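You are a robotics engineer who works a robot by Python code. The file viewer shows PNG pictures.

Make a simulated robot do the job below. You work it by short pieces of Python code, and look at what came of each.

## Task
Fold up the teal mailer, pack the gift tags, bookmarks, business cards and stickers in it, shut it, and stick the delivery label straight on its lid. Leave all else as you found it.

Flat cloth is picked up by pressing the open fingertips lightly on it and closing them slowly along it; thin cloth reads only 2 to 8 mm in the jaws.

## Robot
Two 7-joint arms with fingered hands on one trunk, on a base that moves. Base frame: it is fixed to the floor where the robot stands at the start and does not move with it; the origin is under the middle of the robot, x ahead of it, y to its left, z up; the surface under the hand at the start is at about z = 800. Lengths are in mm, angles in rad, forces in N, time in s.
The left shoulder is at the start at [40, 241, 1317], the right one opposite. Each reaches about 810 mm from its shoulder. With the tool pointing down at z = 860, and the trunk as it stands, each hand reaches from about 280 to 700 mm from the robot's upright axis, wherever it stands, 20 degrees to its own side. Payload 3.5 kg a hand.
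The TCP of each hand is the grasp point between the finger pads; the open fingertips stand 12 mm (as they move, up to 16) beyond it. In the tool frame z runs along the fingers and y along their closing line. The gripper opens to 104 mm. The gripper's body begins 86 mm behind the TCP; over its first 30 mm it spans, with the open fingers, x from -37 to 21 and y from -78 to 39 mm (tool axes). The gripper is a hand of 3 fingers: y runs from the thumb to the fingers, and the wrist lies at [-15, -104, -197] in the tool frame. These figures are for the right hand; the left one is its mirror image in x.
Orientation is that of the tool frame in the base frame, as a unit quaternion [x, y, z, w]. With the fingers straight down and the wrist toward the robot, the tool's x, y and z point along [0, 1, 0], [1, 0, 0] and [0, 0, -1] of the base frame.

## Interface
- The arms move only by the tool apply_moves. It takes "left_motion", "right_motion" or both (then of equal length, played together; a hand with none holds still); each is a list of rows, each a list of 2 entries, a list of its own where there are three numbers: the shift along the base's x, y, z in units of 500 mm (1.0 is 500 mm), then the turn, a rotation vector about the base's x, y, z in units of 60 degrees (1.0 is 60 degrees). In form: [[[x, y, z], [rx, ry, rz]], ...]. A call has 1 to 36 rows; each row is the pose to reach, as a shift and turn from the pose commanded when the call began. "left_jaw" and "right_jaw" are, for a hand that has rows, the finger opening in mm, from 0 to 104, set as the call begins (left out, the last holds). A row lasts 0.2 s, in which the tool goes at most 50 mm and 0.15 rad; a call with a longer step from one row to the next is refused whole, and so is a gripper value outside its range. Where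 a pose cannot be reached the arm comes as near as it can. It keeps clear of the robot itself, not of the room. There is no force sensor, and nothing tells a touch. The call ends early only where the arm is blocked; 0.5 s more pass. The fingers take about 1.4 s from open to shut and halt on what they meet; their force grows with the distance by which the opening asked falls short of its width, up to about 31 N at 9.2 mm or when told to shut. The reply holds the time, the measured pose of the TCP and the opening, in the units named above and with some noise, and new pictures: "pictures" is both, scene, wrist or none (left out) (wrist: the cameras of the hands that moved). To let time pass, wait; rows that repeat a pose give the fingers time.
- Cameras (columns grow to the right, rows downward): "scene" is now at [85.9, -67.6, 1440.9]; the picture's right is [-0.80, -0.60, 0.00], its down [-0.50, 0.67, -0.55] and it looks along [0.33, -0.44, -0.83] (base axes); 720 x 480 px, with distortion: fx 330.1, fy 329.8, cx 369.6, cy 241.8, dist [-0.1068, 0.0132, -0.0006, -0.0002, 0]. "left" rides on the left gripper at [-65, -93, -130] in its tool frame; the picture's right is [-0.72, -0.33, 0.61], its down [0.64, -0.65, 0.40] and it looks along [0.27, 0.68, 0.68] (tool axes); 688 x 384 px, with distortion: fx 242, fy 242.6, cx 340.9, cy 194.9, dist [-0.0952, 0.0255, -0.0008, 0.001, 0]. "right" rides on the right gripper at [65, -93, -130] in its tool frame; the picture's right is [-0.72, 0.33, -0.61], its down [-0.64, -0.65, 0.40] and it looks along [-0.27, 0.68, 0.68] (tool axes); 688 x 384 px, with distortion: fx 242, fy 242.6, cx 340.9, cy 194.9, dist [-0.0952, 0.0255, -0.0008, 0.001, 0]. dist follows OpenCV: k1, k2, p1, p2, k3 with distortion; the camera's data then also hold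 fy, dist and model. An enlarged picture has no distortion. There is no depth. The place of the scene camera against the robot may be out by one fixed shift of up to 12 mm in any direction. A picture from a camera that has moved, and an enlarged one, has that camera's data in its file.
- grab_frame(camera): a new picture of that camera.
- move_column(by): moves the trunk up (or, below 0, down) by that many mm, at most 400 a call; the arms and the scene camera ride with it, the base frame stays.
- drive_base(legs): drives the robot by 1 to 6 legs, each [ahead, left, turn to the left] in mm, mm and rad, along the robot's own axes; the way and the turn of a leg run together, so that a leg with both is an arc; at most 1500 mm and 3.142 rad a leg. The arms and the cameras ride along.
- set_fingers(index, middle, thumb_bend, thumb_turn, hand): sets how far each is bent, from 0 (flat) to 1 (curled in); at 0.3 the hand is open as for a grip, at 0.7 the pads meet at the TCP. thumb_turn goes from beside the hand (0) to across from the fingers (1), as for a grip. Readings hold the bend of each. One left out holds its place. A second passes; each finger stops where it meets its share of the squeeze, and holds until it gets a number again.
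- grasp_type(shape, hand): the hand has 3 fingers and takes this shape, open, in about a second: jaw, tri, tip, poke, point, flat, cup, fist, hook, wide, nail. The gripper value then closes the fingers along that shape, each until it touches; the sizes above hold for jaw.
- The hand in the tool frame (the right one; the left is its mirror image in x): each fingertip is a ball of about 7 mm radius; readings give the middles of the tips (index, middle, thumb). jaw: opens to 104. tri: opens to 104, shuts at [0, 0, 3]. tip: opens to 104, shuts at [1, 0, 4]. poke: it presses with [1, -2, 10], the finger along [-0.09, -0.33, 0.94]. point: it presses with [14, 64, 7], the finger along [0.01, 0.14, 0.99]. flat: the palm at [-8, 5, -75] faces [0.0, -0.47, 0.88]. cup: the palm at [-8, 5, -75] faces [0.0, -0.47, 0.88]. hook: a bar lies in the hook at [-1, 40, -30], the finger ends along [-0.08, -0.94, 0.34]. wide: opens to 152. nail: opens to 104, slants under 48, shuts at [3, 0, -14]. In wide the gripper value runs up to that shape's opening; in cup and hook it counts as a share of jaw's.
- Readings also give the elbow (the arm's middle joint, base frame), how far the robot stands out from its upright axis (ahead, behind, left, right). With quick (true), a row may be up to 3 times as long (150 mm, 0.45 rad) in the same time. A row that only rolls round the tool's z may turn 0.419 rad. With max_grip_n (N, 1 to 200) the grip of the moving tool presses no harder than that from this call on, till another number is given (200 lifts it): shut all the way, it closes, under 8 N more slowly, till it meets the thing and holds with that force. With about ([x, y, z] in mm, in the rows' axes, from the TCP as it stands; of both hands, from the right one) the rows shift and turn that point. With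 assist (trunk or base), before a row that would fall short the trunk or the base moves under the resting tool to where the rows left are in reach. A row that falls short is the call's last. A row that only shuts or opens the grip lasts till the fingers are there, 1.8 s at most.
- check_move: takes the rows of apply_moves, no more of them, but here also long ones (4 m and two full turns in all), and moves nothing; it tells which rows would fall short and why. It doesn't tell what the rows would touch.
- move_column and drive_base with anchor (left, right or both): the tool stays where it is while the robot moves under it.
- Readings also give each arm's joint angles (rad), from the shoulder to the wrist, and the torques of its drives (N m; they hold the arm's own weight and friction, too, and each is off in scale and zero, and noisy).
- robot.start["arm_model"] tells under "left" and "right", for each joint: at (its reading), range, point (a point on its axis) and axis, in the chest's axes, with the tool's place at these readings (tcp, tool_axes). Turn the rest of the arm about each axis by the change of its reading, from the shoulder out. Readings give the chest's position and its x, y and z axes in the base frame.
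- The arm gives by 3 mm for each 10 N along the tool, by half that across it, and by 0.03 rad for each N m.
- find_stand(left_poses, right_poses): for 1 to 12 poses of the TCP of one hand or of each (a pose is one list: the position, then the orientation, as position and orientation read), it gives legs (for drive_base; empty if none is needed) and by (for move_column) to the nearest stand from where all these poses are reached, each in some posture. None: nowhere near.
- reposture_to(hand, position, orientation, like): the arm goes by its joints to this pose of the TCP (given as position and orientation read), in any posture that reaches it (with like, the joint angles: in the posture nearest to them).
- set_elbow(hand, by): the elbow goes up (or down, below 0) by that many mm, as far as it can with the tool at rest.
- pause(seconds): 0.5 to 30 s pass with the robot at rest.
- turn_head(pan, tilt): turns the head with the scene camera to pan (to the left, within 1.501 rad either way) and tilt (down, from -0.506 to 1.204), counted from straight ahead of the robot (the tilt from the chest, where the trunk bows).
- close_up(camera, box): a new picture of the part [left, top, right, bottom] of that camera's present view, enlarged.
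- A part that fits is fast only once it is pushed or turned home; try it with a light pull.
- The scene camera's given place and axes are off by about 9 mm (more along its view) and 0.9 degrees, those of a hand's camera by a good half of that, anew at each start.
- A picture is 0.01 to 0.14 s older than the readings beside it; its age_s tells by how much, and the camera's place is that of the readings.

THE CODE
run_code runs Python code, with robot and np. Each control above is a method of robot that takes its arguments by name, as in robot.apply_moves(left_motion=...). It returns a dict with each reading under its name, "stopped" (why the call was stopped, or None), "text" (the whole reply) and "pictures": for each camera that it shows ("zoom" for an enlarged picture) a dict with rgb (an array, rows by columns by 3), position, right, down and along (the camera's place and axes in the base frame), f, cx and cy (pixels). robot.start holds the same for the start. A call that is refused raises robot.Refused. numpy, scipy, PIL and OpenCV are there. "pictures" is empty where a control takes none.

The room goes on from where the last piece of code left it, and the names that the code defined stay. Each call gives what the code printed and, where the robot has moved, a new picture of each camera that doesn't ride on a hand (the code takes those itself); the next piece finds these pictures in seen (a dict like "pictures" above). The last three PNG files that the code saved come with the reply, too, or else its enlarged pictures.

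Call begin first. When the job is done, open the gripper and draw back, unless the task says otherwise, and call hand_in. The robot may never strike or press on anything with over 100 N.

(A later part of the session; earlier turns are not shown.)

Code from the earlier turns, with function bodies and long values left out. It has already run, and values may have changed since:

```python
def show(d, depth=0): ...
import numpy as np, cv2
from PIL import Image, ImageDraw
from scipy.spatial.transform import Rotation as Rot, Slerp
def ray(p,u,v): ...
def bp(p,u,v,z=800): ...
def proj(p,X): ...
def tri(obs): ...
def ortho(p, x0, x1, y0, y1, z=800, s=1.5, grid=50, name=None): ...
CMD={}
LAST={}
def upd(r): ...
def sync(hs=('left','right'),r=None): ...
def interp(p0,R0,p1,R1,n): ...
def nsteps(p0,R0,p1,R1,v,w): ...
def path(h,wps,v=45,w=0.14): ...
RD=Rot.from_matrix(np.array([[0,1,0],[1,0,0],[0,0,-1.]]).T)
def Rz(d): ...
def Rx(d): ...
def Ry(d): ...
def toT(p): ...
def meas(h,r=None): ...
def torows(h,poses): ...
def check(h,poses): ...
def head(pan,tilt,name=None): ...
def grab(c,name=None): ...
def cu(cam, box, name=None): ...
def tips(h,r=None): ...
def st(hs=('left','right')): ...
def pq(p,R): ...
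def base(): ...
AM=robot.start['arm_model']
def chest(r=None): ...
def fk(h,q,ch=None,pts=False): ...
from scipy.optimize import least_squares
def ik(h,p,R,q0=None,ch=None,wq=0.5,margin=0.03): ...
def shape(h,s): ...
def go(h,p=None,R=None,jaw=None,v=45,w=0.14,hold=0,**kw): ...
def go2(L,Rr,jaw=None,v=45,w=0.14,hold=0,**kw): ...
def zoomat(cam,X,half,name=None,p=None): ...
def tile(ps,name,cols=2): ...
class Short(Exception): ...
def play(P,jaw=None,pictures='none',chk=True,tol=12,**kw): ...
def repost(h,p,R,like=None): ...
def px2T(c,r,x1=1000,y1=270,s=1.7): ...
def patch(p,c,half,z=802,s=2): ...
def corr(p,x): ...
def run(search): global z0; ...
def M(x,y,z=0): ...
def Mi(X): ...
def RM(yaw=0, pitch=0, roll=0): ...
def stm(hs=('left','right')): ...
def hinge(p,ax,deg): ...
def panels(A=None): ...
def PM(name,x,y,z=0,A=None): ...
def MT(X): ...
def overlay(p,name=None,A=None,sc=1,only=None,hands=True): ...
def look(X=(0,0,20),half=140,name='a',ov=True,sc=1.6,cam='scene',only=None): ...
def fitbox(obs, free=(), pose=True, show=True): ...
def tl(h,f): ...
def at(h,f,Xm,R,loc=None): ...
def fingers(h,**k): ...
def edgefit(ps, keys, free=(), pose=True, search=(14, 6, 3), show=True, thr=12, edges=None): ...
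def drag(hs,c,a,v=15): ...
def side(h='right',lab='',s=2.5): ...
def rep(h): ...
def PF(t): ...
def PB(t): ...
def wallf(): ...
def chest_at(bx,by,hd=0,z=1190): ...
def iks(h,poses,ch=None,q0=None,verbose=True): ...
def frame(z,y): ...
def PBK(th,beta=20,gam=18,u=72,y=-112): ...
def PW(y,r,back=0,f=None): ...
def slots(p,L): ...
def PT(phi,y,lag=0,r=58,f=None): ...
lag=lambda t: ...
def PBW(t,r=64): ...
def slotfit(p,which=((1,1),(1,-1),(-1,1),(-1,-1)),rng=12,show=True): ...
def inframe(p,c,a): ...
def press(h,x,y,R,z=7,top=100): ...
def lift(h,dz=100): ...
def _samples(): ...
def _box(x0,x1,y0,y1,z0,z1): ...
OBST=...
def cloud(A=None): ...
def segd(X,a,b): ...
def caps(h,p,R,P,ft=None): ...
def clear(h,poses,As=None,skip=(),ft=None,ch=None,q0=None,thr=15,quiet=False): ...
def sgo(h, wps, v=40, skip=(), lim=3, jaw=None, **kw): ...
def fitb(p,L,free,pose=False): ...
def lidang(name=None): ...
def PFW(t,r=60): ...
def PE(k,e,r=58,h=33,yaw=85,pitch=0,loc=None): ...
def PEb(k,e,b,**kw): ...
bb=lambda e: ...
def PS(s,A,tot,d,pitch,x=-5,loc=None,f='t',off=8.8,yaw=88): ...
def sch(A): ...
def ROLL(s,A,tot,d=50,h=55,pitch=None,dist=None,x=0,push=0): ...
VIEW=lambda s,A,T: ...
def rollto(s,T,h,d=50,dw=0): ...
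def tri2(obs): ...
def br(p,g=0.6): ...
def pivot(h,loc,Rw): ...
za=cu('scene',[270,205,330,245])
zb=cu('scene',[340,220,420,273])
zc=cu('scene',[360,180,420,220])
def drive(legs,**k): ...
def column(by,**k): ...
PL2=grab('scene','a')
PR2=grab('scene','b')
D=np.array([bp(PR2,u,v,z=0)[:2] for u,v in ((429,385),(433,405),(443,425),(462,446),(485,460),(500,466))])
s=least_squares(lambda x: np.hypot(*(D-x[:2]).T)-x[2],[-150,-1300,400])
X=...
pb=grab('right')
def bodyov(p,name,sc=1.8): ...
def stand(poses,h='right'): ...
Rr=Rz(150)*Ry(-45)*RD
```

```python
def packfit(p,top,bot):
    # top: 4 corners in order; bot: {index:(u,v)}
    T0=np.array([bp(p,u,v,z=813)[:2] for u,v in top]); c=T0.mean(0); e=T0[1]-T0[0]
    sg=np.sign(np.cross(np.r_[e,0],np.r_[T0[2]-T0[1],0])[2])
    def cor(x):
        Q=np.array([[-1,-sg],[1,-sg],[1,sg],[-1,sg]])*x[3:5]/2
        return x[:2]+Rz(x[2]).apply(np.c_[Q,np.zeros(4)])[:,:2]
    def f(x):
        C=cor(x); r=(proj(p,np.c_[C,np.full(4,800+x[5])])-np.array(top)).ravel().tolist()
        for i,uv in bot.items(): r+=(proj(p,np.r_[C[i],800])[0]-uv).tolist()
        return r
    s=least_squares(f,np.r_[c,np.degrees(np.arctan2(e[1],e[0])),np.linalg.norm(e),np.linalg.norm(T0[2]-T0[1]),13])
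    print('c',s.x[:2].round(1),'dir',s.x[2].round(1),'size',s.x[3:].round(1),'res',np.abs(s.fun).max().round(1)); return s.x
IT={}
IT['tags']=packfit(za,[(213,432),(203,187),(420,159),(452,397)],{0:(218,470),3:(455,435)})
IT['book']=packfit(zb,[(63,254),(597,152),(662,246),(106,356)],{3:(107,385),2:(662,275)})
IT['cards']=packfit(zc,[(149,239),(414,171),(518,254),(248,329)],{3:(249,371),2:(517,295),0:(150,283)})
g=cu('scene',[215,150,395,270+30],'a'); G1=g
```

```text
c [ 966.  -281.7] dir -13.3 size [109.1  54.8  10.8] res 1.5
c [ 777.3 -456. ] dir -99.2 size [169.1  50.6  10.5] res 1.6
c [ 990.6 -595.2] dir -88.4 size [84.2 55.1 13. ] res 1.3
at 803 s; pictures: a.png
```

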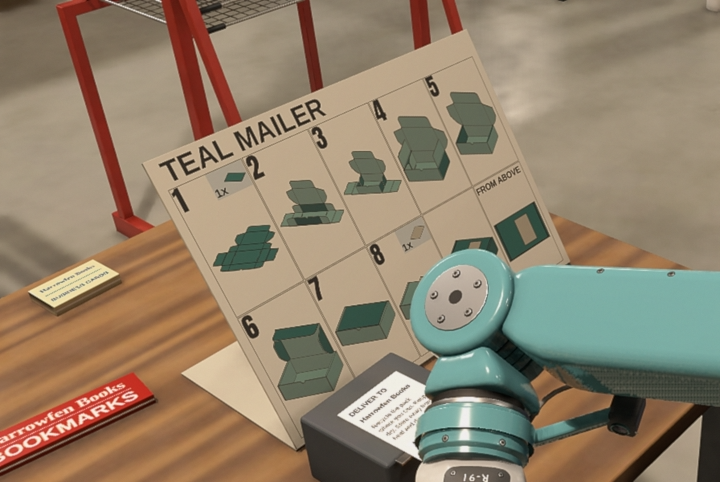

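```python
BL=bp(G1,297,450,z=800); BR=bp(G1,571,264,z=800); FT=bp(G1,181,374,z=801); print(BL.round(),BR.round(),FT.round())
e=(BR-BL)/np.linalg.norm(BR-BL); n=np.array([-e[1],e[0],0]); 
def f(x):
    return np.r_[proj(G1,BL+n*x[0]+[0,0,x[1]])[0]-[143,163],proj(G1,BR+n*x[0]+[0,0,x[1]])[0]-[467,30]]
s=least_squares(f,[80,300]); print(s.x.round(),s.fun.round(1),n.round(2))
GD=dict(BL=BL,BR=BR,n=n,dx=s.x[0],h=s.x[1])
OBST['guide']=np.array([BL+(BR-BL)*a+(n*s.x[0]+[0,0,s.x[1]])*b for a in np.linspace(0,1,45) for b in np.linspace(0,1,30)]+[BL+(BR-BL)*a+n*d for a in np.linspace(0,1,45) for d in np.linspace(0,(FT-BL)@n,12)])
# joint geometry
q=LAST['right_joint angles']; P=fk('right',q,None,True)[2]; print(np.round(P), np.linalg.norm(P[3]-P[1]),np.linalg.norm(P[5]-P[3]))
cp,cR=chest(); print(cR.inv().apply(P[1]-cp).round())
```

```text
[ 569. -578.  800.] [ 560. -997.  800.] [ 757. -578.  801.]
[151. 262.] [-0.3  0.1  0.2 -0. ] [ 1.   -0.02  0.  ]
[[-162. -245. 1339.]
 [-162. -312. 1339.]
 [-127. -386. 1301.]
 [ -21. -546. 1208.]
 [  66. -555. 1177.]
 [ 247. -517. 1134.]
 [ 219. -477. 1108.]] 303.0144650786886 279.92937301518043
[  20. -240.   -0.]
at 803 s; pictures: none, as the robot has not moved
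```

```python
def goto(x,y,th,first='turn',**k):
    b,a=base(); d=np.array([x,y])-b; dth=np.radians(th-a); legs=[]
    if first=='turn':
        v=Rz(-th).apply(np.r_[d,0]); L=[[0,0,dth],[v[0],v[1],0]]
    else:
        v=Rz(-a).apply(np.r_[d,0]); L=[[v[0],v[1],0],[0,0,dth]]
    L=[l for l in L if abs(l[0])+abs(l[1])>2 or abs(l[2])>0.01]
    t0=LAST['clock']; r=drive(L,**k); print('took',round(LAST['clock']-t0,1)); return r
sgo('right',[(np.array([200,-380,1120.]),Rz(60)*RD),(np.array([200,-400,1230.]),Rz(20)*RD)],v=35)
st(['right'])
good=[0.9,0.7,-0.9,2,0.9,-1.2,0.3]
def plan(h,poses,bx,by,th,z,q0=good,v=True):
    ch=chest_at(bx,by,th,z); out=iks(h,poses,ch=ch,q0=q0,verbose=v)
    clear(h,poses,ch=ch,q0=out[0][0],thr=40); return out
for nm,yaw in (('book',-9),('tags',77),('tags',-103),('cards',2)):
    c=IT[nm][:2]; print(nm,yaw)
    plan('right',[(np.r_[c,814],Rz(yaw)*RD),(np.r_[c,900],Rz(yaw)*RD)],155,-380,50,1215)
```

```text
right tcp [ 202.1 -398.7 1230. ] err [ 2.1  1.3 -0. ] [ 0.   0.  -0.2] w 33.3 elbow [ -98. -608. 1327.] q [1.087, 1.433, -0.675, 2.194, 1.485, -1.316, 0.4]
   tips [[222.4, -385.1, 1226.0], [228.9, -400.8, 1225.9], [178.8, -407.6, 1226.9]]
book -9
r e 0.0 margin 0.47 j4 [ 0.58  1.58 -1.23  2.04  0.42 -1.08  2.06] elb [ 627. -662. 1194.] wr [ 672. -454. 1011.]
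r e 0.0 margin 0.30 j4 [ 0.67  1.77 -1.12  2.21  0.64 -1.14  1.93] elb [ 609. -681. 1248.] wr [ 672. -455. 1097.]
right ik err 0.0 margin 0.30 close: [('fore', 'guide', 39, 0)]
tags 77
r e 23.5 margin 0.16 j4 [ 1.14  0.68 -0.25  0.2   1.23 -1.01 -1.37] elb [ 664. -434. 1110.] wr [ 923. -389. 1016.]
r e 7.4 margin 0.16 j4 [ 1.32  0.72 -0.3   0.2   1.15 -1.19 -1.27] elb [ 676. -433. 1153.] wr [ 946. -388. 1098.]
right ik err 23.5 margin 0.16 close: []
tags -103
r e 130.1 margin 0.03 j7 [ 1.65  0.65 -2.42  0.98  1.57 -1.19 -2.97] elb [ 672. -397. 1181.] wr [ 809. -224. 1010.]
r e 128.7 margin 0.03 j7 [ 1.83  0.71 -2.38  1.09  1.57 -1.38 -2.97] elb [ 677. -413. 1224.] wr [ 816. -213. 1086.]
right ik err 130.1 margin 0.03 close: []
cards 2
r e 0.0 margin 0.75 j4 [ 0.3   1.27 -0.44  0.78  1.36 -0.55  0.26] elb [ 628. -632. 1117.] wr [ 887. -614. 1011.]
r e 0.0 margin 0.99 j2 [ 0.19  1.57 -0.55  1.03  1.56 -0.55  0.43] elb [ 630. -657. 1200.] wr [ 887. -614. 1097.]
right ik err 0.0 margin 0.75 close: [('fore', 'guide', -25, 0)]
at 806 s; pictures: scene
```

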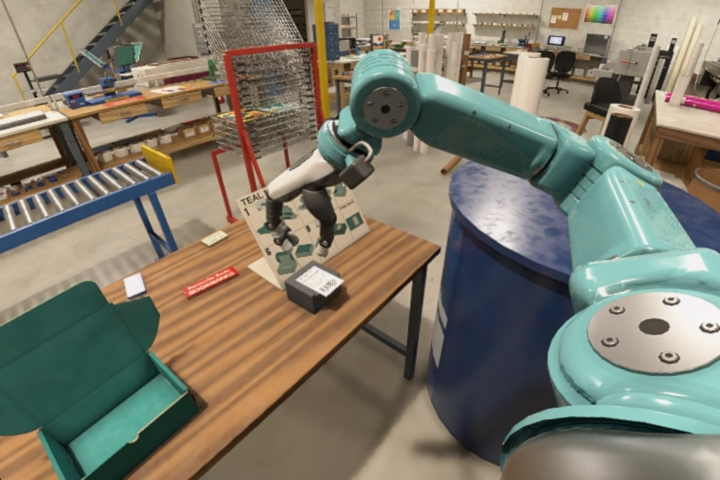

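```python
goto(-60,-290,0,first='move')
goto(60,-290,70)
st()
head(-1.0,1.1); q=grab('scene','a')
pl=grab('left'); pr=grab('right'); tile([pl,pr],'b',cols=1)
```

```text
base (array([ -56.6, -294.2]), np.float64(0.2)) None [465.0, 240.0, 594.0, 607.0]
took 2.2
base (array([  56.8, -285.5]), np.float64(71.3)) None [465.0, 240.0, 594.0, 607.0]
took 4.6
left tcp [ -47.9  144.5 1151.3] err [0. 0. 0.] [0. 0. 0.] w 50.8 elbow [-397.    5. 1280.] q [0.813, 1.265, -0.639, 2.377, 1.293, -1.232, 0.384]
   tips [[-18.4, 158.2, 1147.4], [-28.3, 172.3, 1147.5], [-74.9, 125.6, 1147.7]]
right tcp [ 497.6  -12.4 1228.9] err [0. 0. 0.] [0. 0. 0.] w 33.3 elbow [ 600. -366. 1331.] q [1.089, 1.433, -0.675, 2.192, 1.487, -1.316, 0.396]
   tips [[491.2, 11.3, 1224.9], [508.2, 12.3, 1224.8], [498.6, -37.3, 1225.8]]
at 814 s; pictures: scene, a.png, b.png
```

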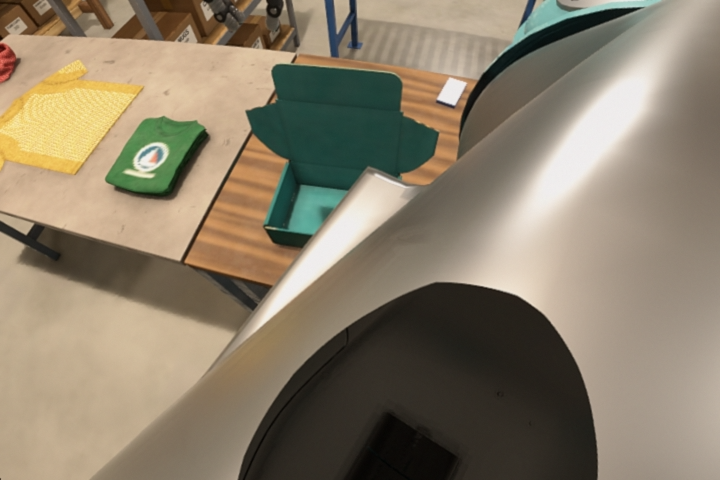

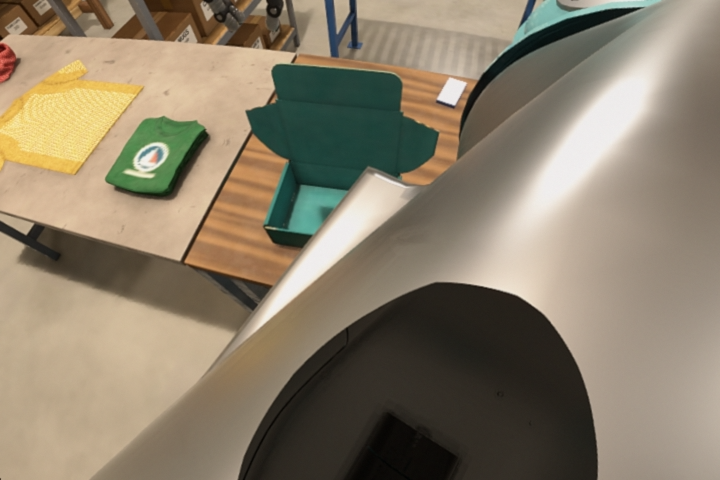

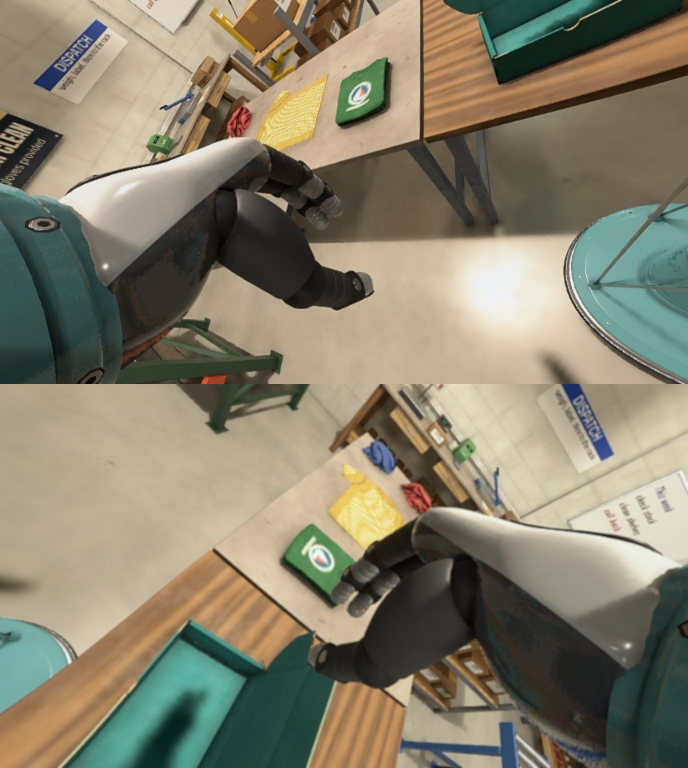

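```python
for X,yaw,pit in (((60,150,1020),-60,30),((40,180,1020),-70,35),((20,120,1000),-50,35)):
    R=Rz(yaw)*Ry(-pit)*RD; iks('left',[(np.array(X,float),R)]); print(R.apply([0.27,0.68,0.68]).round(2), (np.array(X)+R.apply([-65,-93,-130])).round())
```

```text
l e 0.1 margin 0.03 j6 [ 0.93  0.33 -0.7   0.86  1.83 -1.98 -1.81] elb [-158.   79. 1172.] wr [ -22.  321. 1139.]
[ 0.7  -0.67 -0.25] [ -69.  244. 1086.]
l e 18.4 margin 0.03 j5 [ 1.34  0.25 -2.03  0.41  2.83 -1.98 -2.33] elb [-113.  111. 1246.] wr [ -23.  352. 1136.]
[ 0.58 -0.8  -0.17] [ -73.  299. 1073.]
l e 0.0 margin 0.13 j6 [ 0.65  0.49 -0.52  1.16  1.9  -1.88 -1.69] elb [-224.   35. 1129.] wr [ -96.  282. 1102.]
[ 0.82 -0.55 -0.17] [-127.  194. 1053.]
at 814 s; pictures: none, as the robot has not moved
```

```python
sgo('left',[(np.array([20,130,1010.]),Rz(-52)*Ry(-33)*RD)],v=30)
def bodyov(p,name,sc=1.8):
    I=Image.fromarray(br(p,0.7)).resize((int(688*sc),int(384*sc)),Image.BICUBIC); D=ImageDraw.Draw(I,'RGBA'); b=base()[0]
    xs=list(range(0,351,50))
    for z in (600,800,900,1000):
        X=np.array([[b[0]+x,b[1],z] for x in xs],float)
        for (u,v),x in zip(proj(p,X)*sc,xs):
            D.ellipse([u-2,v-2,u+2,v+2],fill=(255,0,255) if z!=800 else (255,255,0))
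            if x%100==0: D.text((u+3,v),f'{x},{z}',fill=(255,255,255))
    I.save(name+'.png')
bodyov(grab('left'),'a')
```

```text
at 817 s; pictures: scene, a.png
```

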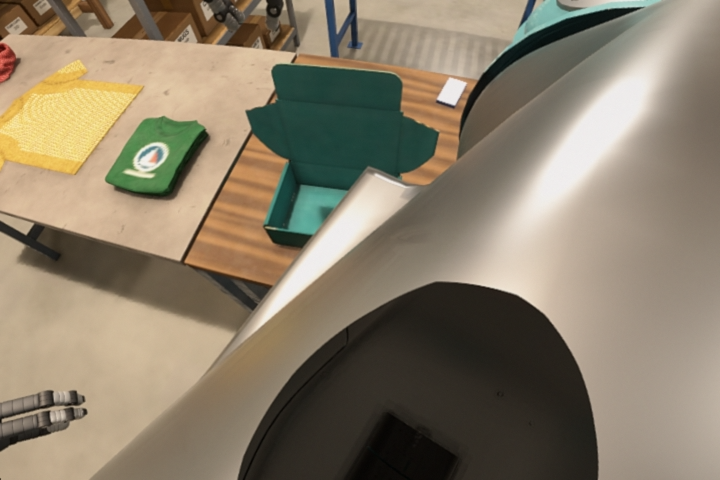

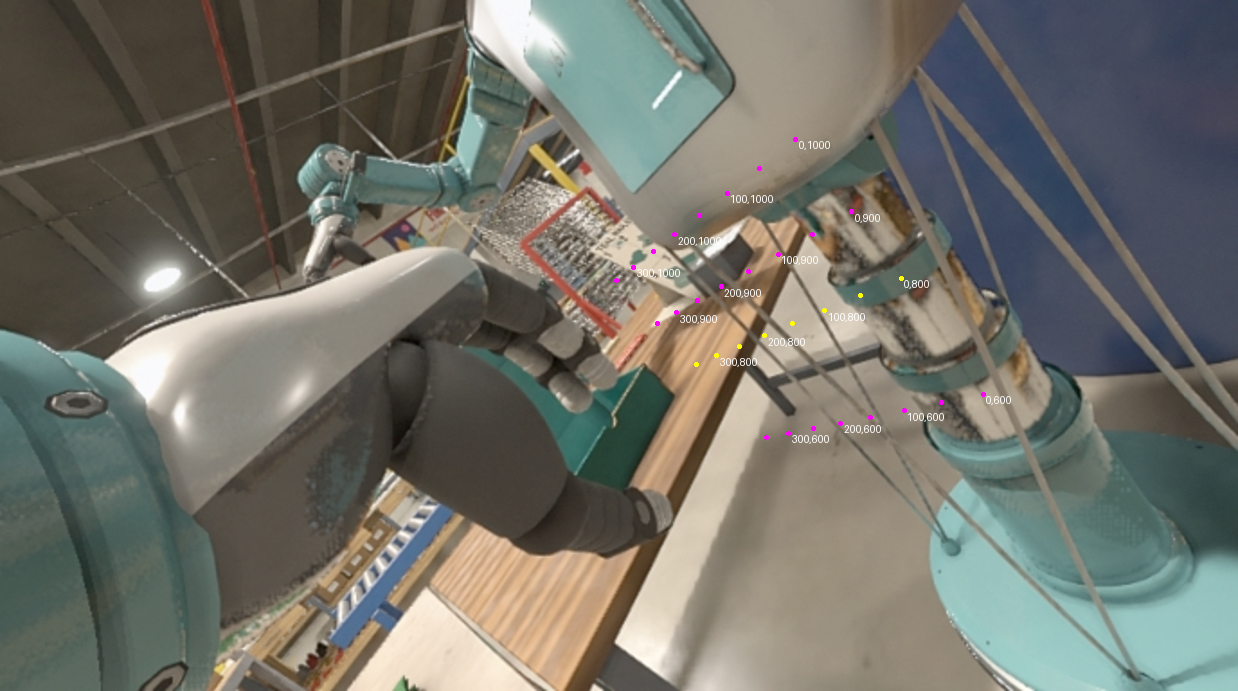

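```python
goto(133,-390,71.3)
bodyov(grab('left'),'a',sc=1.3)
W=[(np.array([720,-300,1229.]),Rz(55)*RD),(np.array([830,-520,1200.]),Rz(10)*RD),(np.array([880,-680,1150.]),Rz(-20)*RD)]
iks('right',path('right',W,80,0.4)[::2]+[W[-1]])
```

```text
base (array([ 132.6, -387.9]), np.float64(71.2)) None [548.0, 240.0, 462.0, 607.0]
took 1.6
r e 0.0 margin 0.26 j4 [ 1.12  1.79 -0.81  2.26  1.57 -1.13  0.43] elb [ 644. -560. 1378.] wr [ 617. -285. 1427.]
r e 0.0 margin 0.32 j4 [ 1.26  2.2  -1.08  2.19  1.62 -1.    0.39] elb [ 569. -653. 1408.] wr [ 672. -394. 1426.]
r e 0.0 margin 0.14 j2 [ 1.3   2.43 -1.25  2.12  1.54 -0.95  0.49] elb [ 513. -692. 1413.] wr [ 695. -479. 1412.]
r e 0.0 margin 0.06 j2 [ 1.31  2.5  -1.38  1.91  1.45 -0.93  0.62] elb [ 493. -702. 1413.] wr [ 730. -553. 1397.]
r e 0.0 margin 0.07 j2 [ 1.34  2.5  -1.54  1.67  1.35 -0.9   0.76] elb [ 493. -705. 1401.] wr [ 758. -623. 1364.]
r e 0.0 margin 0.11 j2 [ 1.37  2.46 -1.61  1.5   1.32 -0.89  0.81] elb [ 504. -702. 1392.] wr [ 777. -658. 1347.]
at 819 s; pictures: scene, a.png
```

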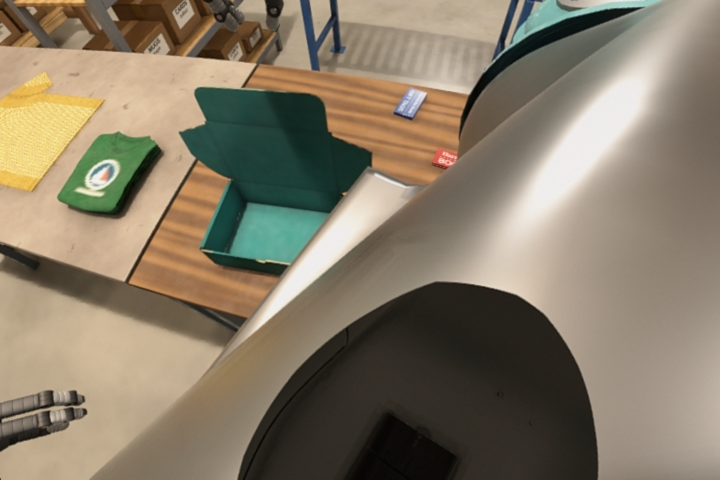

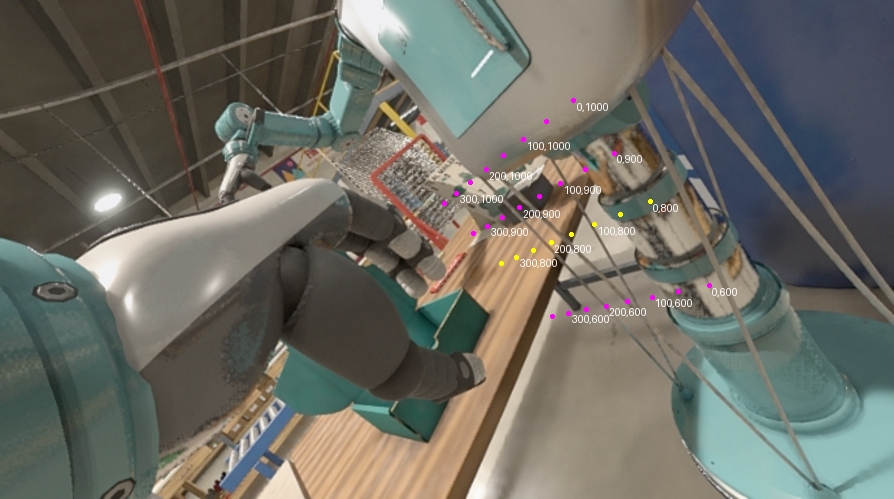

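```python
W=[(np.array([740,-250,1200.]),Rz(55)*RD),(np.array([880,-500,1150.]),Rz(10)*RD),(np.array([910,-660,1100.]),Rz(-20)*RD)]
sgo('right',W,v=35,jaw=80); st(['right'])
pr=grab('right'); Image.fromarray(pr['rgb']).resize((1376,768),Image.BICUBIC).save('a.png')
```

```text
right tcp [ 910.8 -659.2 1099.4] err [ 0.8  0.8 -0.6] [ 0.1  0.1 -0. ] w 80.5 elbow [ 553. -665. 1414.] q [1.147, 2.274, -1.784, 1.386, 1.428, -0.606, 0.965]
   tips [[957.7, -668.8, 1094.8], [951.0, -686.1, 1095.4], [865.8, -642.4, 1096.0]]
at 823 s; pictures: scene, a.png
```

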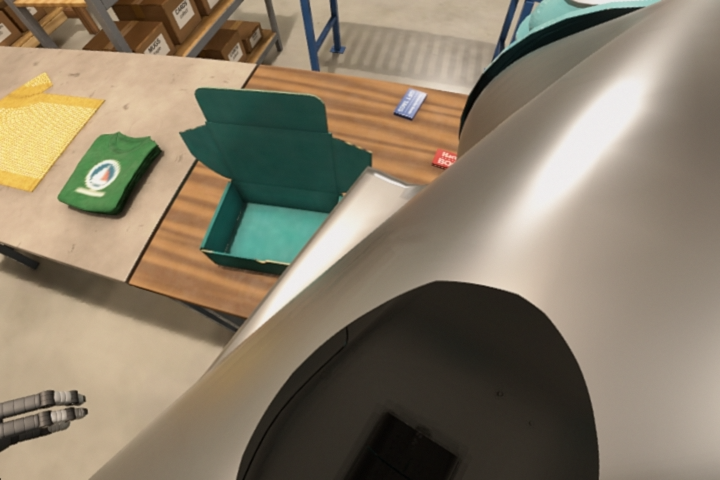

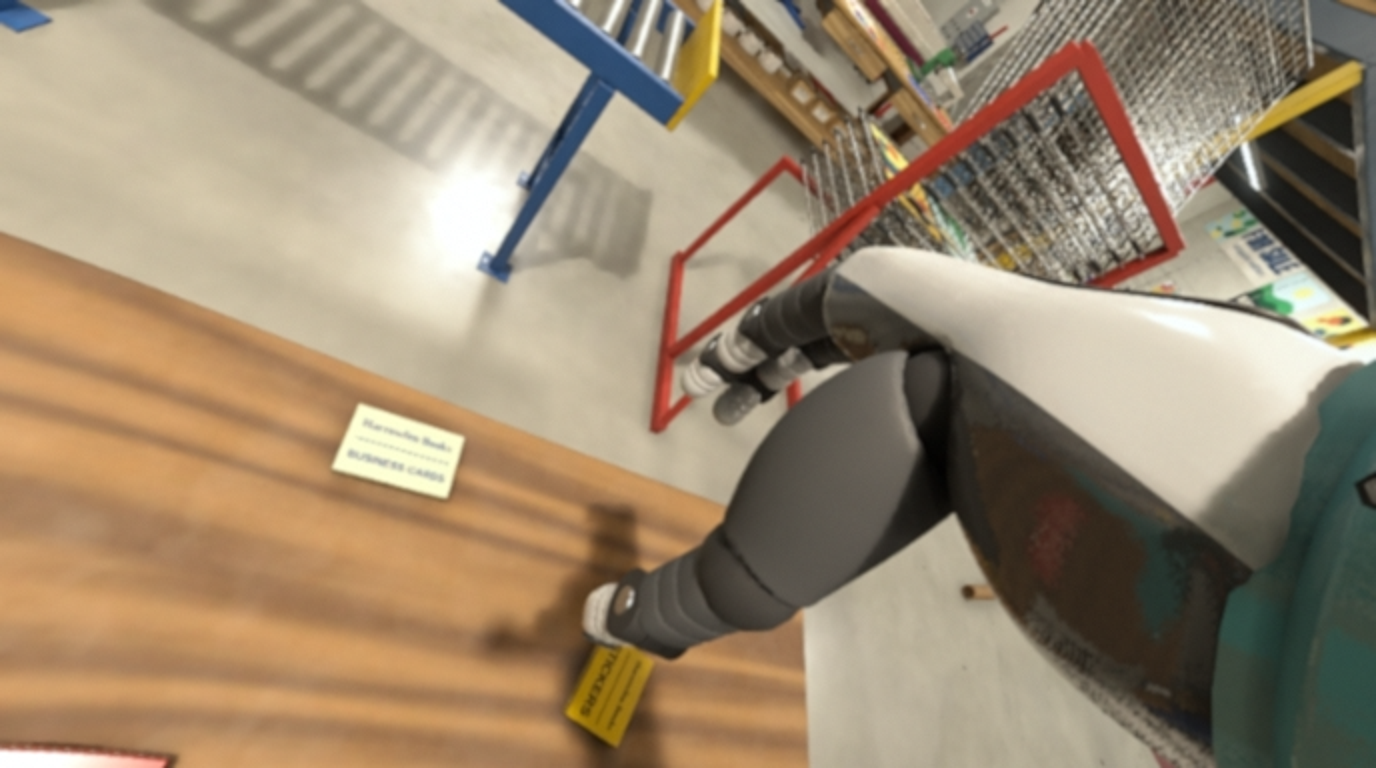

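```python
go('right',jaw=25,hold=4)
zs=cu('right',[255,290,365,351+25]); zk=cu('right',[150,190,250,256])
zs2=cu('right',[255,305,365,380])
tile([zs,zk],'a',cols=1); print(zs['rgb'].shape,zk['rgb'].shape)
```

```text
(382, 688, 3) (382, 688, 3)
at 825 s; pictures: scene, a.png
```

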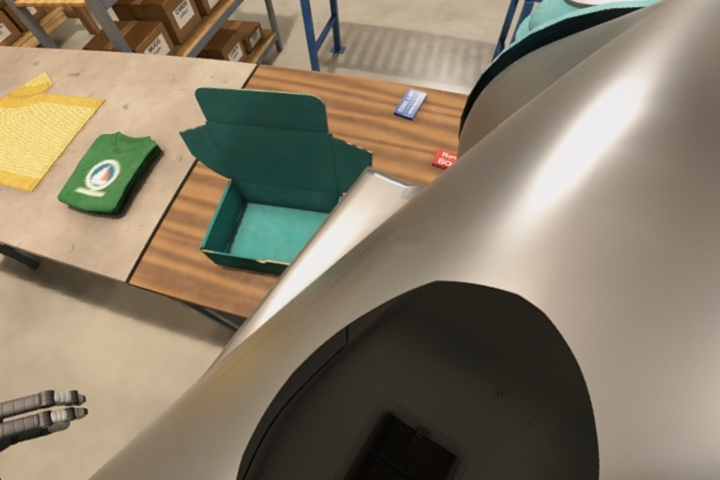

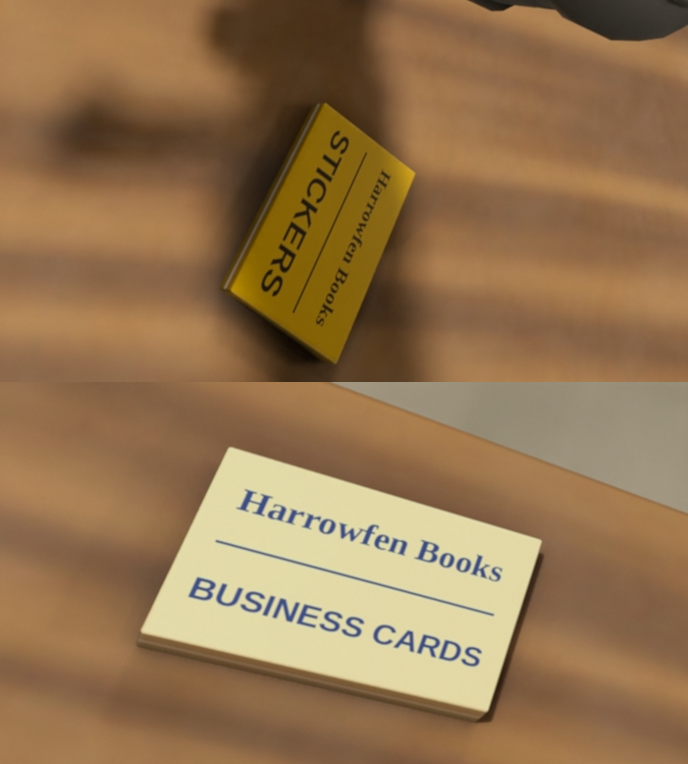

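```python
IT['stick']=packfit(zs,[(229,290),(324,103),(415,174),(335,364)],{0:(221,288),1:(316,104)})
packfit(zk,[(230,65),(542,158),(489,330),(140,251)],{3:(137,262),2:(479,339)})
print(AM['right']['range'])
def swivel(h,p,R,ch,n=24,q0=None):
    # family of postures for one pose
    out=[]; q,e=ik(h,p,R,good if q0 is None else q0,ch,wq=0.3); rg=np.array(AM[h]['range'])
    if e>2: return []
    P=fk(h,q,ch,True)[2]; S,E,W=P[1],P[3],P[5]; ax=(W-S)/np.linalg.norm(W-S)
    lo=rg[:,0]+0.03; hi=rg[:,1]-0.03
    for sg in(1,-1):
        qq=q.copy()
        for a in np.arange(0 if sg==1 else 15,120,15):
            Et=S+Rot.from_rotvec(ax*np.radians(a*sg)).apply(E-S)
            def f(x):
                A,B,PP=fk(h,x,ch,True); return np.r_[A-p,200*(B*R.inv()).as_rotvec(),0.05*(PP[3]-Et)]
            s=least_squares(f,np.clip(qq,lo+1e-4,hi-1e-4),bounds=(lo,hi),max_nfev=30); qq=s.x
            if np.linalg.norm(s.fun[:6])>1.5: break
            out.append(qq.copy())
    return out
def gap(h,p,R,q,ch,keys=('guide',)):
    P=fk(h,q,ch,True)[2]; C=cloud(); best=(999,None)
    for n,(a,b,r) in caps(h,p,R,P).items():
        for k in keys:
            d=segd(C[k],a,b)-r
            if d<best[0]: best=(round(d),n)
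    return best,P
ch=chest_at(133,-390,71,1215)
for yaw,roll in ((2,0),(-8,10),(-8,-10)):
    R=Rz(yaw)*Rx(roll)*RD; X=np.r_[IT['cards'][:2],814]; print(yaw,roll)
    for q in swivel('right',X,R,ch)[::2]:
        g,P=gap('right',X,R,q,ch); print('  ',q.round(2),'elb',P[3].round(),'wr',P[5].round(),g)
```

```text
c [ 847. -815.] dir -23.9 size [74.6 56.2  7.2] res 0.4
c [ 992.7 -595. ] dir -88.2 size [85.1 54.9 10.3] res 0.9
[[-1.15192, 2.96706], [-0.40143, 2.56563], [-2.56563, 2.56563], [0.03491, 2.51327], [-2.86234, 2.86234], [-2.00713, 2.00713], [-3.00197, 3.00197]]
2 0
   [-0.04  1.36 -1.57  0.31  0.75  0.53  2.27] elb [ 651. -513. 1123.] wr [ 887. -614. 1011.] (-1, 'fore')
   [-0.36  1.33 -0.74  0.31  0.1   0.5   2.43] elb [ 647. -520. 1122.] wr [ 887. -614. 1011.] (-6, 'fore')
   [-0.48  1.26 -0.11  0.31 -0.56  0.52  2.59] elb [ 643. -526. 1118.] wr [ 887. -614. 1011.] (-11, 'fore')
   [-0.45  1.18  0.38  0.31 -1.17  0.58  2.7 ] elb [ 639. -529. 1111.] wr [ 887. -614. 1011.] (-16, 'fore')
   [ 0.11  1.35 -1.95  0.31  1.01  0.56  2.23] elb [ 652. -509. 1122.] wr [ 887. -614. 1011.] (0, 'fore')
   [ 0.31  1.32 -2.54  0.31  1.43  0.62  2.19] elb [ 653. -504. 1118.] wr [ 887. -614. 1011.] (2, 'fore')
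   [ 0.3   1.31 -2.54  0.3   1.44  0.62  2.2 ] elb [ 652. -505. 1118.] wr [ 887. -614. 1011.] (2, 'fore')
   [ 0.28  1.31 -2.54  0.28  1.45  0.63  2.21] elb [ 651. -506. 1116.] wr [ 887. -614. 1011.] (0, 'fore')
-8 10
   [-0.1   1.29 -1.63  0.2   0.91  0.6   2.47] elb [ 641. -521. 1105.] wr [ 879. -628. 1006.] (-19, 'fore')
   [-0.12  1.29 -1.56  0.2   0.85  0.6   2.48] elb [ 641. -521. 1105.] wr [ 879. -628. 1006.] (-19, 'fore')
   [-0.15  1.29 -1.45  0.2   0.76  0.59  2.49] elb [ 641. -521. 1105.] wr [ 879. -628. 1006.] (-19, 'fore')
   [-0.16  1.29 -1.39  0.2   0.71  0.59  2.49] elb [ 641. -521. 1105.] wr [ 879. -628. 1006.] (-19, 'fore')
   [-0.1   1.29 -1.64  0.2   0.92  0.6   2.47] elb [ 641. -521. 1105.] wr [ 879. -628. 1006.] (-19, 'fore')
   [-0.13  1.29 -1.51  0.2   0.81  0.59  2.48] elb [ 641. -521. 1105.] wr [ 879. -628. 1006.] (-19, 'fore')
   [-0.15  1.29 -1.44  0.2   0.76  0.59  2.49] elb [ 641. -521. 1105.] wr [ 879. -628. 1006.] (-19, 'fore')
   [-0.17  1.29 -1.37  0.2   0.69  0.59  2.5 ] elb [ 641. -521. 1105.] wr [ 879. -628. 1006.] (-19, 'fore')
-8 -10
   [-0.19  1.51 -1.1   0.65  2.57 -0.23  0.19] elb [ 665. -503. 1167.] wr [ 890. -561. 1011.] (36, 'fore')
   [-0.83  1.37  0.03  0.65  1.76 -0.37  0.51] elb [ 652. -531. 1155.] wr [ 890. -561. 1011.] (16, 'fore')
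   [-0.7   1.21  0.41  0.65  1.28 -0.55  0.49] elb [ 637. -547. 1129.] wr [ 890. -561. 1011.] (-4, 'fore')
   [-0.5   1.08  0.72  0.65  0.9  -0.7   0.36] elb [ 624. -546. 1098.] wr [ 890. -561. 1011.] (-13, 'fore')
   [ 0.45  1.52 -1.85  0.65  2.83 -0.21  0.03] elb [ 668. -496. 1168.] wr [ 890. -561. 1011.] (39, 'fore')
   [ 0.46  1.52 -1.86  0.65  2.83 -0.21  0.03] elb [ 668. -496. 1168.] wr [ 890. -561. 1011.] (39, 'fore')
   [ 0.45  1.51 -1.86  0.64  2.83 -0.22  0.03] elb [ 668. -496. 1168.] wr [ 890. -561. 1011.] (39, 'fore')
   [ 0.44  1.51 -1.84  0.64  2.83 -0.22  0.03] elb [ 668. -496. 1167.] wr [ 890. -561. 1011.] (39, 'fore')
at 825 s; pictures: none, as the robot has not moved
```

```python
GX=OBST['guide']; GE=GX[(GX[:,2]>930)|(GX[:,1]>-600)]
def geo(h,X,R,bx,by,th,z,sw):
    m=np.array([1 if h=='right' else -1,1,1]); cp,cR=chest_at(bx,by,th,z); S=cp+cR.apply([20,-240*m[0],0]); W=X+R.apply(np.array([-15,-104,-197])*m)
    d=np.linalg.norm(W-S)
    if d>568: return None
    ax=(W-S)/d; a=(303**2-280**2+d*d)/(2*d); r=np.sqrt(303**2-a*a); up=np.array([0,0,1.])-ax*ax[2]; up/=np.linalg.norm(up); out=np.cross(ax,up)*m[0]
    E=S+ax*a+r*(np.cos(np.radians(sw))*up+np.sin(np.radians(sw))*out)
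    cam=X+R.apply(np.array([68,-102,-139])*m)
    return min(segd(GE,E,W)-42,segd(GE,S,E)-55,segd(GE,W,W)-52,segd(GE,cam,cam)-25),d
import itertools
for nm,yaws in (('stick',(-114,-104,-24,66,56)),('cards',(2,-8))):
  X=np.r_[IT[nm][:2],814]
  for h in('right','left'):
    for yaw in yaws:
        res=[]
        for roll,by,th,z in itertools.product((-12,0,12),range(-620,-240,60),(45,60,75),(1210,1250,1290,1330)):
            R=Rz(yaw)*Rx(roll)*RD; t=th if h=='right' else -th
            g=[geo(h,X,R,140,by,t,z,sw) for sw in(10,40)]
            if g[0]: res.append((round(min(g[0][0],g[1][0]+12)),round(g[0][0]),round(g[1][0]),round(g[0][1]),roll,by,t,z))
        print(nm,h,yaw,sorted(res)[-2:])
```

```text
stick right -114 [(34, 35, 22, 550, 0, -620, 75, 1250), (36, 38, 24, 532, 0, -620, 60, 1210)]
stick right -104 [(33, 33, 21, 536, 0, -620, 60, 1250), (33, 35, 21, 515, 0, -620, 60, 1210)]
stick right -24 [(-16, -16, -26, 457, -12, -620, 60, 1250), (-16, -16, -26, 482, -12, -620, 60, 1290)]
stick right 66 [(-1, 2, -13, 530, 0, -620, 45, 1210), (0, 1, -12, 550, 0, -620, 60, 1250)]
stick right 56 [(-6, -3, -18, 533, 0, -620, 60, 1250), (-5, -4, -17, 553, 12, -620, 45, 1210)]
stick left -114 [(36, 36, 28, 543, 12, -620, -75, 1250), (39, 39, 30, 522, 12, -620, -75, 1210)]
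stick left -104 [(34, 34, 26, 505, 12, -620, -75, 1210), (40, 40, 30, 543, 0, -620, -75, 1210)]
stick left -24 [(-7, -7, -10, 446, -12, -620, -75, 1210), (-7, -7, -10, 471, -12, -620, -75, 1250)]
stick left 66 [(-7, -7, -5, 527, 0, -620, -75, 1210), (-6, -6, -7, 565, 12, -620, -75, 1210)]
stick left 56 [(-13, -13, -10, 510, 0, -620, -75, 1210), (-4, -4, -4, 549, 12, -620, -75, 1210)]
cards right 2 [(41, 41, 30, 536, -12, -620, 75, 1210), (42, 43, 30, 535, 0, -620, 75, 1210)]
cards right -8 [(40, 43, 28, 539, -12, -560, 75, 1210), (43, 43, 31, 534, 0, -620, 75, 1210)]
cards left 2 [(59, 59, 75, 544, -12, -440, -75, 1210), (62, 62, 77, 558, -12, -380, -75, 1210)]
cards left -8 [(70, 70, 86, 551, -12, -440, -75, 1210), (75, 75, 89, 563, -12, -380, -75, 1210)]
at 825 s; pictures: none, as the robot has not moved
```

```python
def rel(x,y,z):
    b,a=base(); return np.r_[b,0]+Rz(a).apply([x,y,z])
def relR(yaw,pit=0): return Rz(base()[1]+yaw)*Ry(-pit)*RD
sgo('left',[(rel(370,240,1130),relR(-55,5)),(rel(270,330,1160),relR(-20,0))],v=35,jaw=30)
sgo('right',[(np.array([880,-500,1170.]),Rz(10)*RD),(rel(380,-380,1200),relR(5))],v=35)
st()
goto(40,-200,71.2); goto(40,-200,12); goto(95,-200,12)
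column(-125); st()
head(-0.45,0.8)
```

```text
Traceback (most recent call last):
  File "code158", line 4, in <module>
    sgo('left',[(rel(370,240,1130),relR(-55,5)),(rel(270,330,1160),relR(-20,0))],v=35,jaw=30)
    ~~~^^^^^^^^^^^^^^^^^^^^^^^^^^^^^^^^^^^^^^^^^^^^^^^^^^^^^^^^^^^^^^^^^^^^^^^^^^^^^^^^^^^^^^
Short: not moved: left hand would fall short: row 13, 14, 15 (row 13: joint 4 at its end (1 is at the shoulder); short by 4.0 mm and 0.017 rad; the last pose is in reach with the trunk moved by -150.0 mm; with assist the robot looks for a place from which the rows are in reach) |
at 825 s; pictures: scene
```

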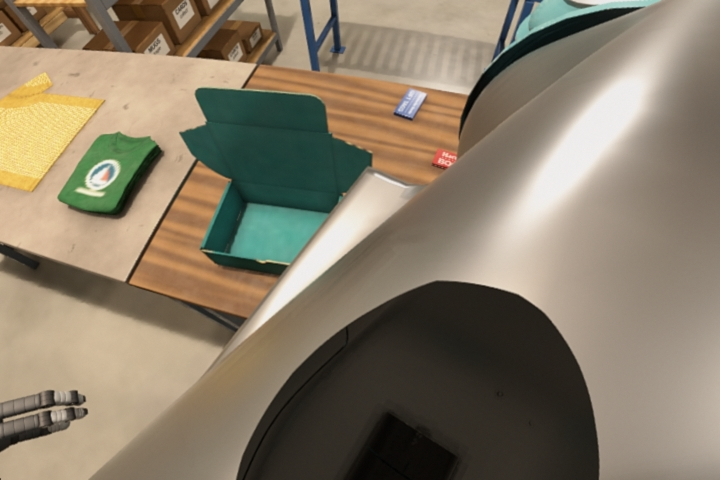

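```python
sgo('left',[(rel(370,240,1130),relR(-55,5)),(rel(340,300,1160),relR(-45,0))],v=35,jaw=30)
sgo('right',[(np.array([880,-500,1170.]),Rz(10)*RD),(rel(420,-350,1200),relR(5))],v=35)
st()
goto(40,-200,71.2); goto(40,-200,12); goto(95,-200,12)
column(-125); st()
head(-0.45,0.8)
```

```text
left tcp [ -43.1   31.4 1157.5] err [-1.5  1.1 -2.5] [ 0.2 -0.1  0.2] w 30.7 elbow [-367. -169. 1368.] q [0.6, 1.695, -0.543, 2.332, 1.724, -0.866, -0.113]
   tips [[-20.5, 35.8, 1153.2], [-28.4, 50.9, 1154.1], [-63.4, 21.6, 1154.6]]
right tcp [ 599.  -104.4 1201.8] err [-0.6 -1.   1.8] [ 0.  -0.1 -0.2] w 24.1 elbow [ 673. -461. 1312.] q [0.977, 1.388, -0.642, 2.183, 1.258, -1.361, 0.651]
   tips [[598.2, -83.4, 1197.5], [614.8, -87.8, 1198.8], [594.0, -123.4, 1199.3]]
base (array([  40.1, -199. ]), np.float64(71.3)) None [482.0, 240.0, 610.0, 605.0]
took 2.2
base (array([  33.8, -201.4]), np.float64(11.4)) None [482.0, 240.0, 610.0, 605.0]
took 2.9
base (array([  96.3, -201.2]), np.float64(11.6)) None [481.0, 240.0, 611.0, 604.0]
took 1.8
chest [ 140. -193. 1217.] None
left tcp [ 369.   164.4 1032.9] err [0. 0. 0.] [0. 0. 0.] w 30.7 elbow [  35.  331. 1287.] q [0.653, 1.859, -0.597, 2.416, 1.799, -0.716, -0.157]
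   tips [[384.3, 147.3, 1028.6], [393.2, 161.8, 1029.4], [350.2, 176.9, 1030.1]]
right tcp [ 581.4 -455.9 1076.3] err [0. 0. 0.] [0. 0. 0.] w 24.1 elbow [ 316. -707. 1196.] q [0.768, 1.477, -0.374, 2.279, 1.295, -1.319, 0.675]
   tips [[598.9, -444.3, 1072.0], [603.7, -460.8, 1073.3], [562.6, -461.5, 1073.8]]
at 844 s; pictures: scene
```

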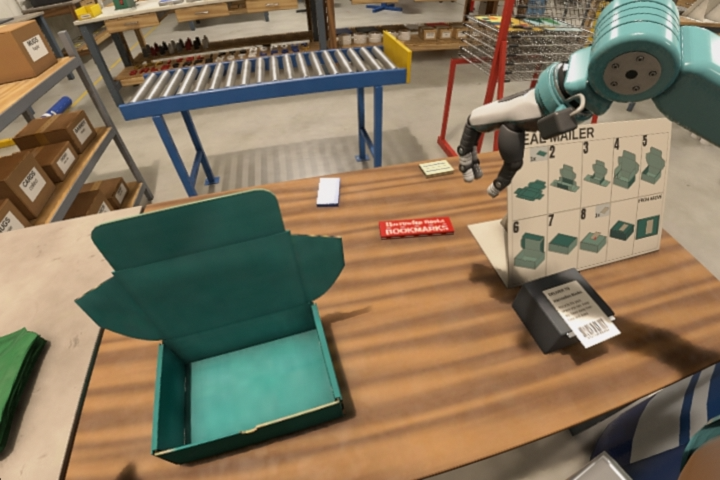

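```python
g1=cu('scene',[505,205,585,285-20]); g2=cu('scene',[575,195,665,260]); g3=cu('scene',[505,215,590,280]); g4=cu('scene',[520,270,630,350])
tile([g3,g2,g4],'a')
c=IT['book'][:2]; R=Rz(-9.2)*RD
sgo('right',[(np.r_[c-[60,0],1000],Rz(0)*RD),(np.r_[c,885],R)],v=30,jaw=72); st(['right'])
def itemov(p,x,sc=2,name=None):
    I=Image.fromarray(p['rgb']).resize((int(p['rgb'].shape[1]*sc),int(p['rgb'].shape[0]*sc)),Image.BICUBIC); D=ImageDraw.Draw(I)
    Q=np.array([[-1,-1],[1,-1],[1,1],[-1,1],[-1,-1]])*x[3:5]/2; Q=np.concatenate([np.linspace(Q[i],Q[i+1],6) for i in range(4)])
    X=Rz(x[2]).apply(np.c_[Q,np.zeros(len(Q))])+np.r_[x[:2],800+x[5]]
    D.line([tuple(u) for u in (proj(p,X)+.5)*sc-.5],fill=(0,255,255),width=1)
    if name: I.save(name+'.png')
    return I
itemov(grab('right'),IT['book'],1.6,'b')
```

```text
right tcp [ 779.  -455.2  883.2] err [ 1.7  0.8 -1.8] [-0.1  0.1  0.1] w 73.2 elbow [ 422. -574. 1060.] q [0.895, 0.749, -0.686, 1.372, 0.548, -1.206, 0.747]
   tips [[822.1, -455.9, 878.7], [819.6, -472.8, 879.1], [736.0, -448.1, 879.9]]
at 846 s; pictures: scene, a.png, b.png
```

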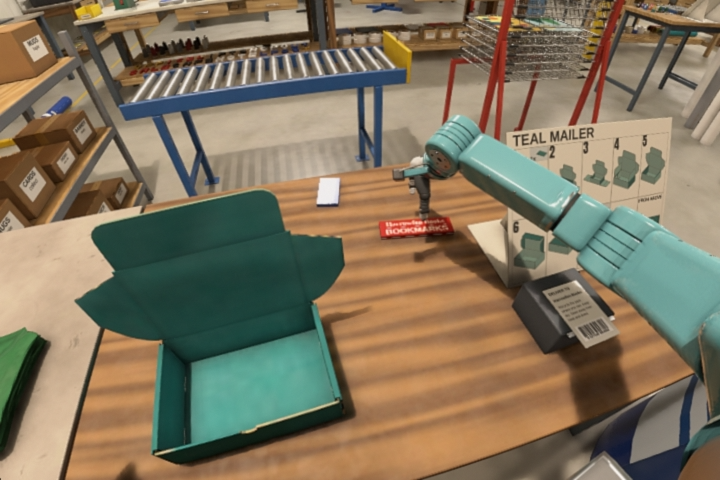

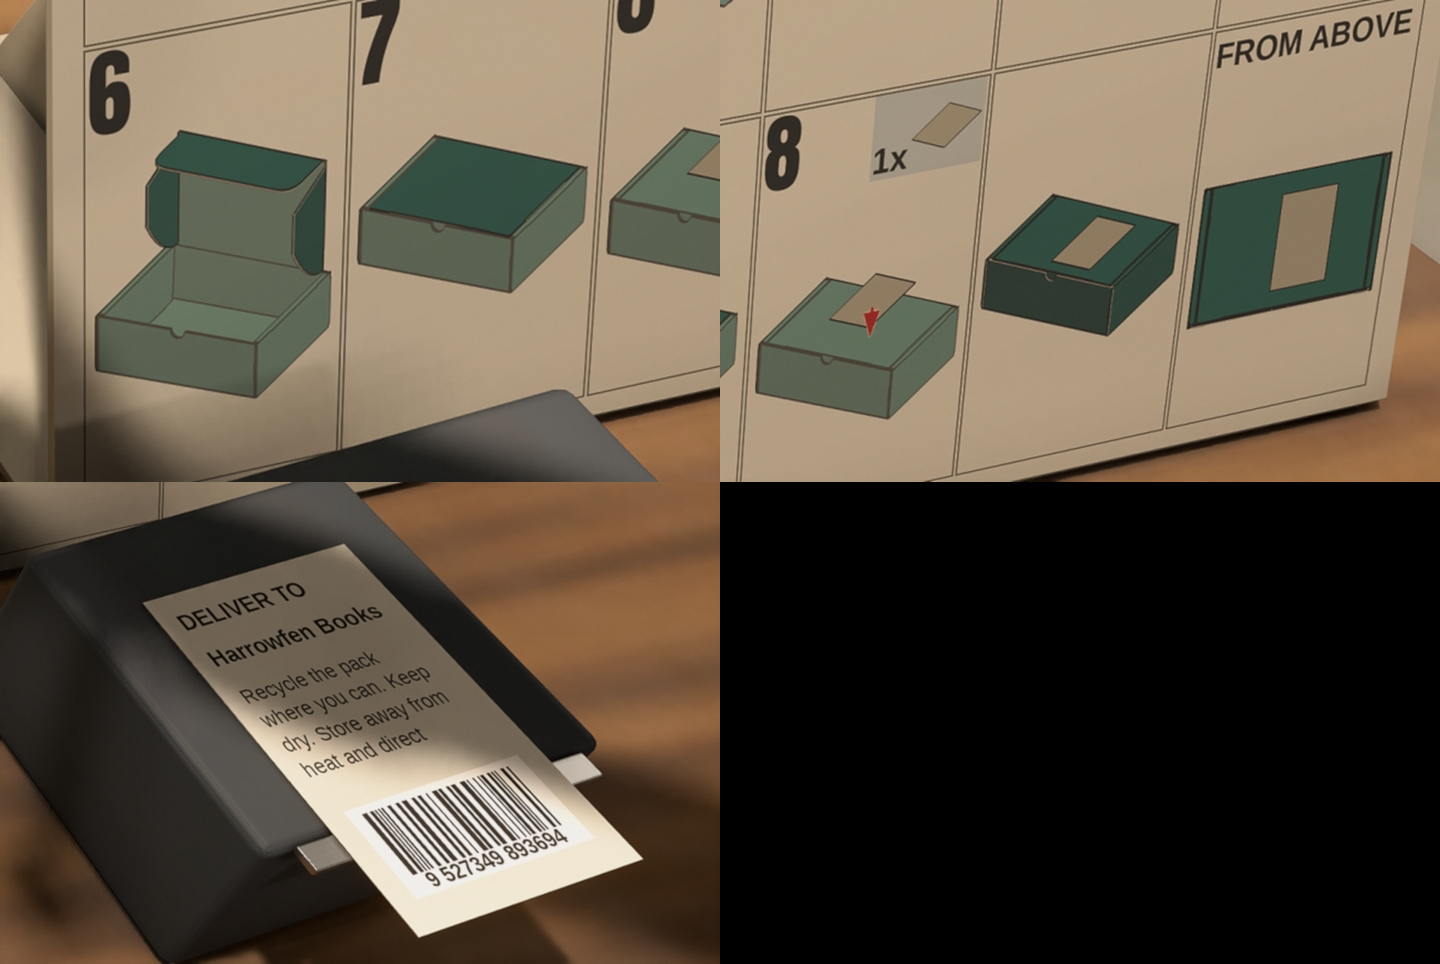

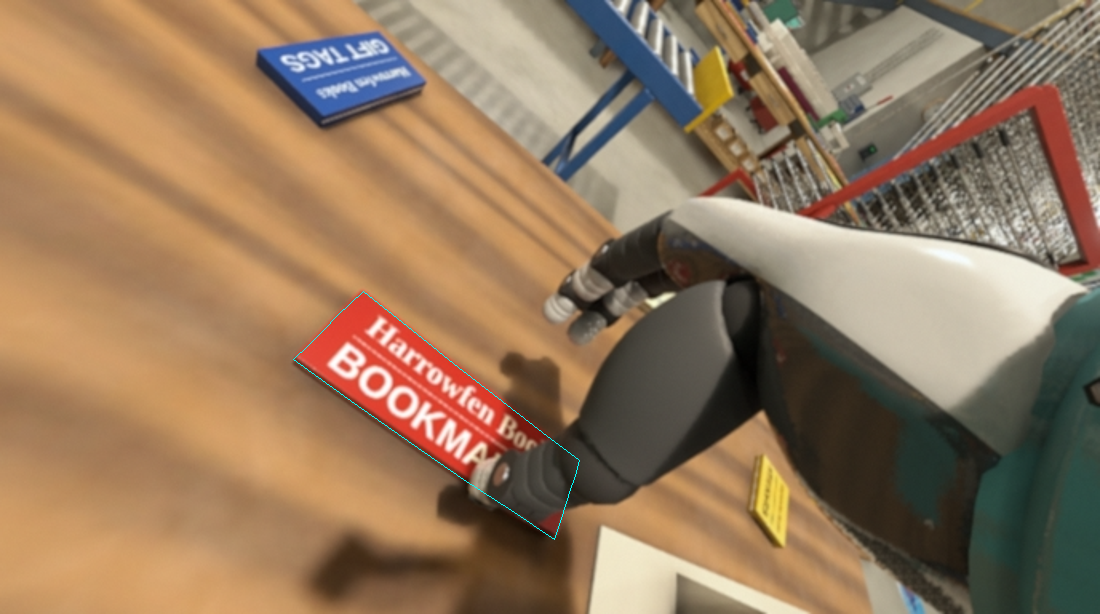

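```python
def pick(h,c,R,z=813.5,f=12,up=60):
    clear(h,[(np.r_[c,830],R),(np.r_[c,z],R)],thr=45)
    sgo(h,[(np.r_[c,830],R)],v=15,lim=8); e=meas(h)[0]-CMD[h][0]; e[2]=0
    go(h,np.r_[c,z]-0.7*e,R,v=4,hold=1); st([h])
    go(h,jaw=0,hold=5,max_grip_n=f); print('w',LAST[h+'_grip_width']); go(h,hold=1); print('w',LAST[h+'_grip_width'])
    go(h,CMD[h][0]+[0,0,12],v=4); go(h,CMD[h][0]+[0,0,up-12],v=15); print('w',LAST[h+'_grip_width']); st([h])
pick('right',c,R)
grab('right','a')
```

```text
right ik err 0.0 margin 0.93 close: []
right tcp [ 777.1 -457.2  812.1] err [ 1.1  0.1 -1.4] [-0.1 -0.1  0.1] w 73.2 elbow [ 415. -564. 1038.] q [0.827, 0.703, -0.735, 1.246, 0.492, -1.031, 0.778]
   tips [[820.2, -457.8, 807.8], [817.7, -474.7, 808.1], [734.2, -450.1, 808.7]]
w 43.2
w 43.2
w 43.1
right tcp [ 777.7 -457.9  873.3] err [ 1.7 -0.7 -0.2] [0.1 0.1 0.1] w 43.1 elbow [ 423. -580. 1056.] q [0.881, 0.763, -0.695, 1.377, 0.55, -1.183, 0.761]
   tips [[805.3, -455.6, 869.0], [803.5, -473.2, 869.2], [746.5, -452.7, 870.5]]
at 855 s; pictures: scene, a.png
```

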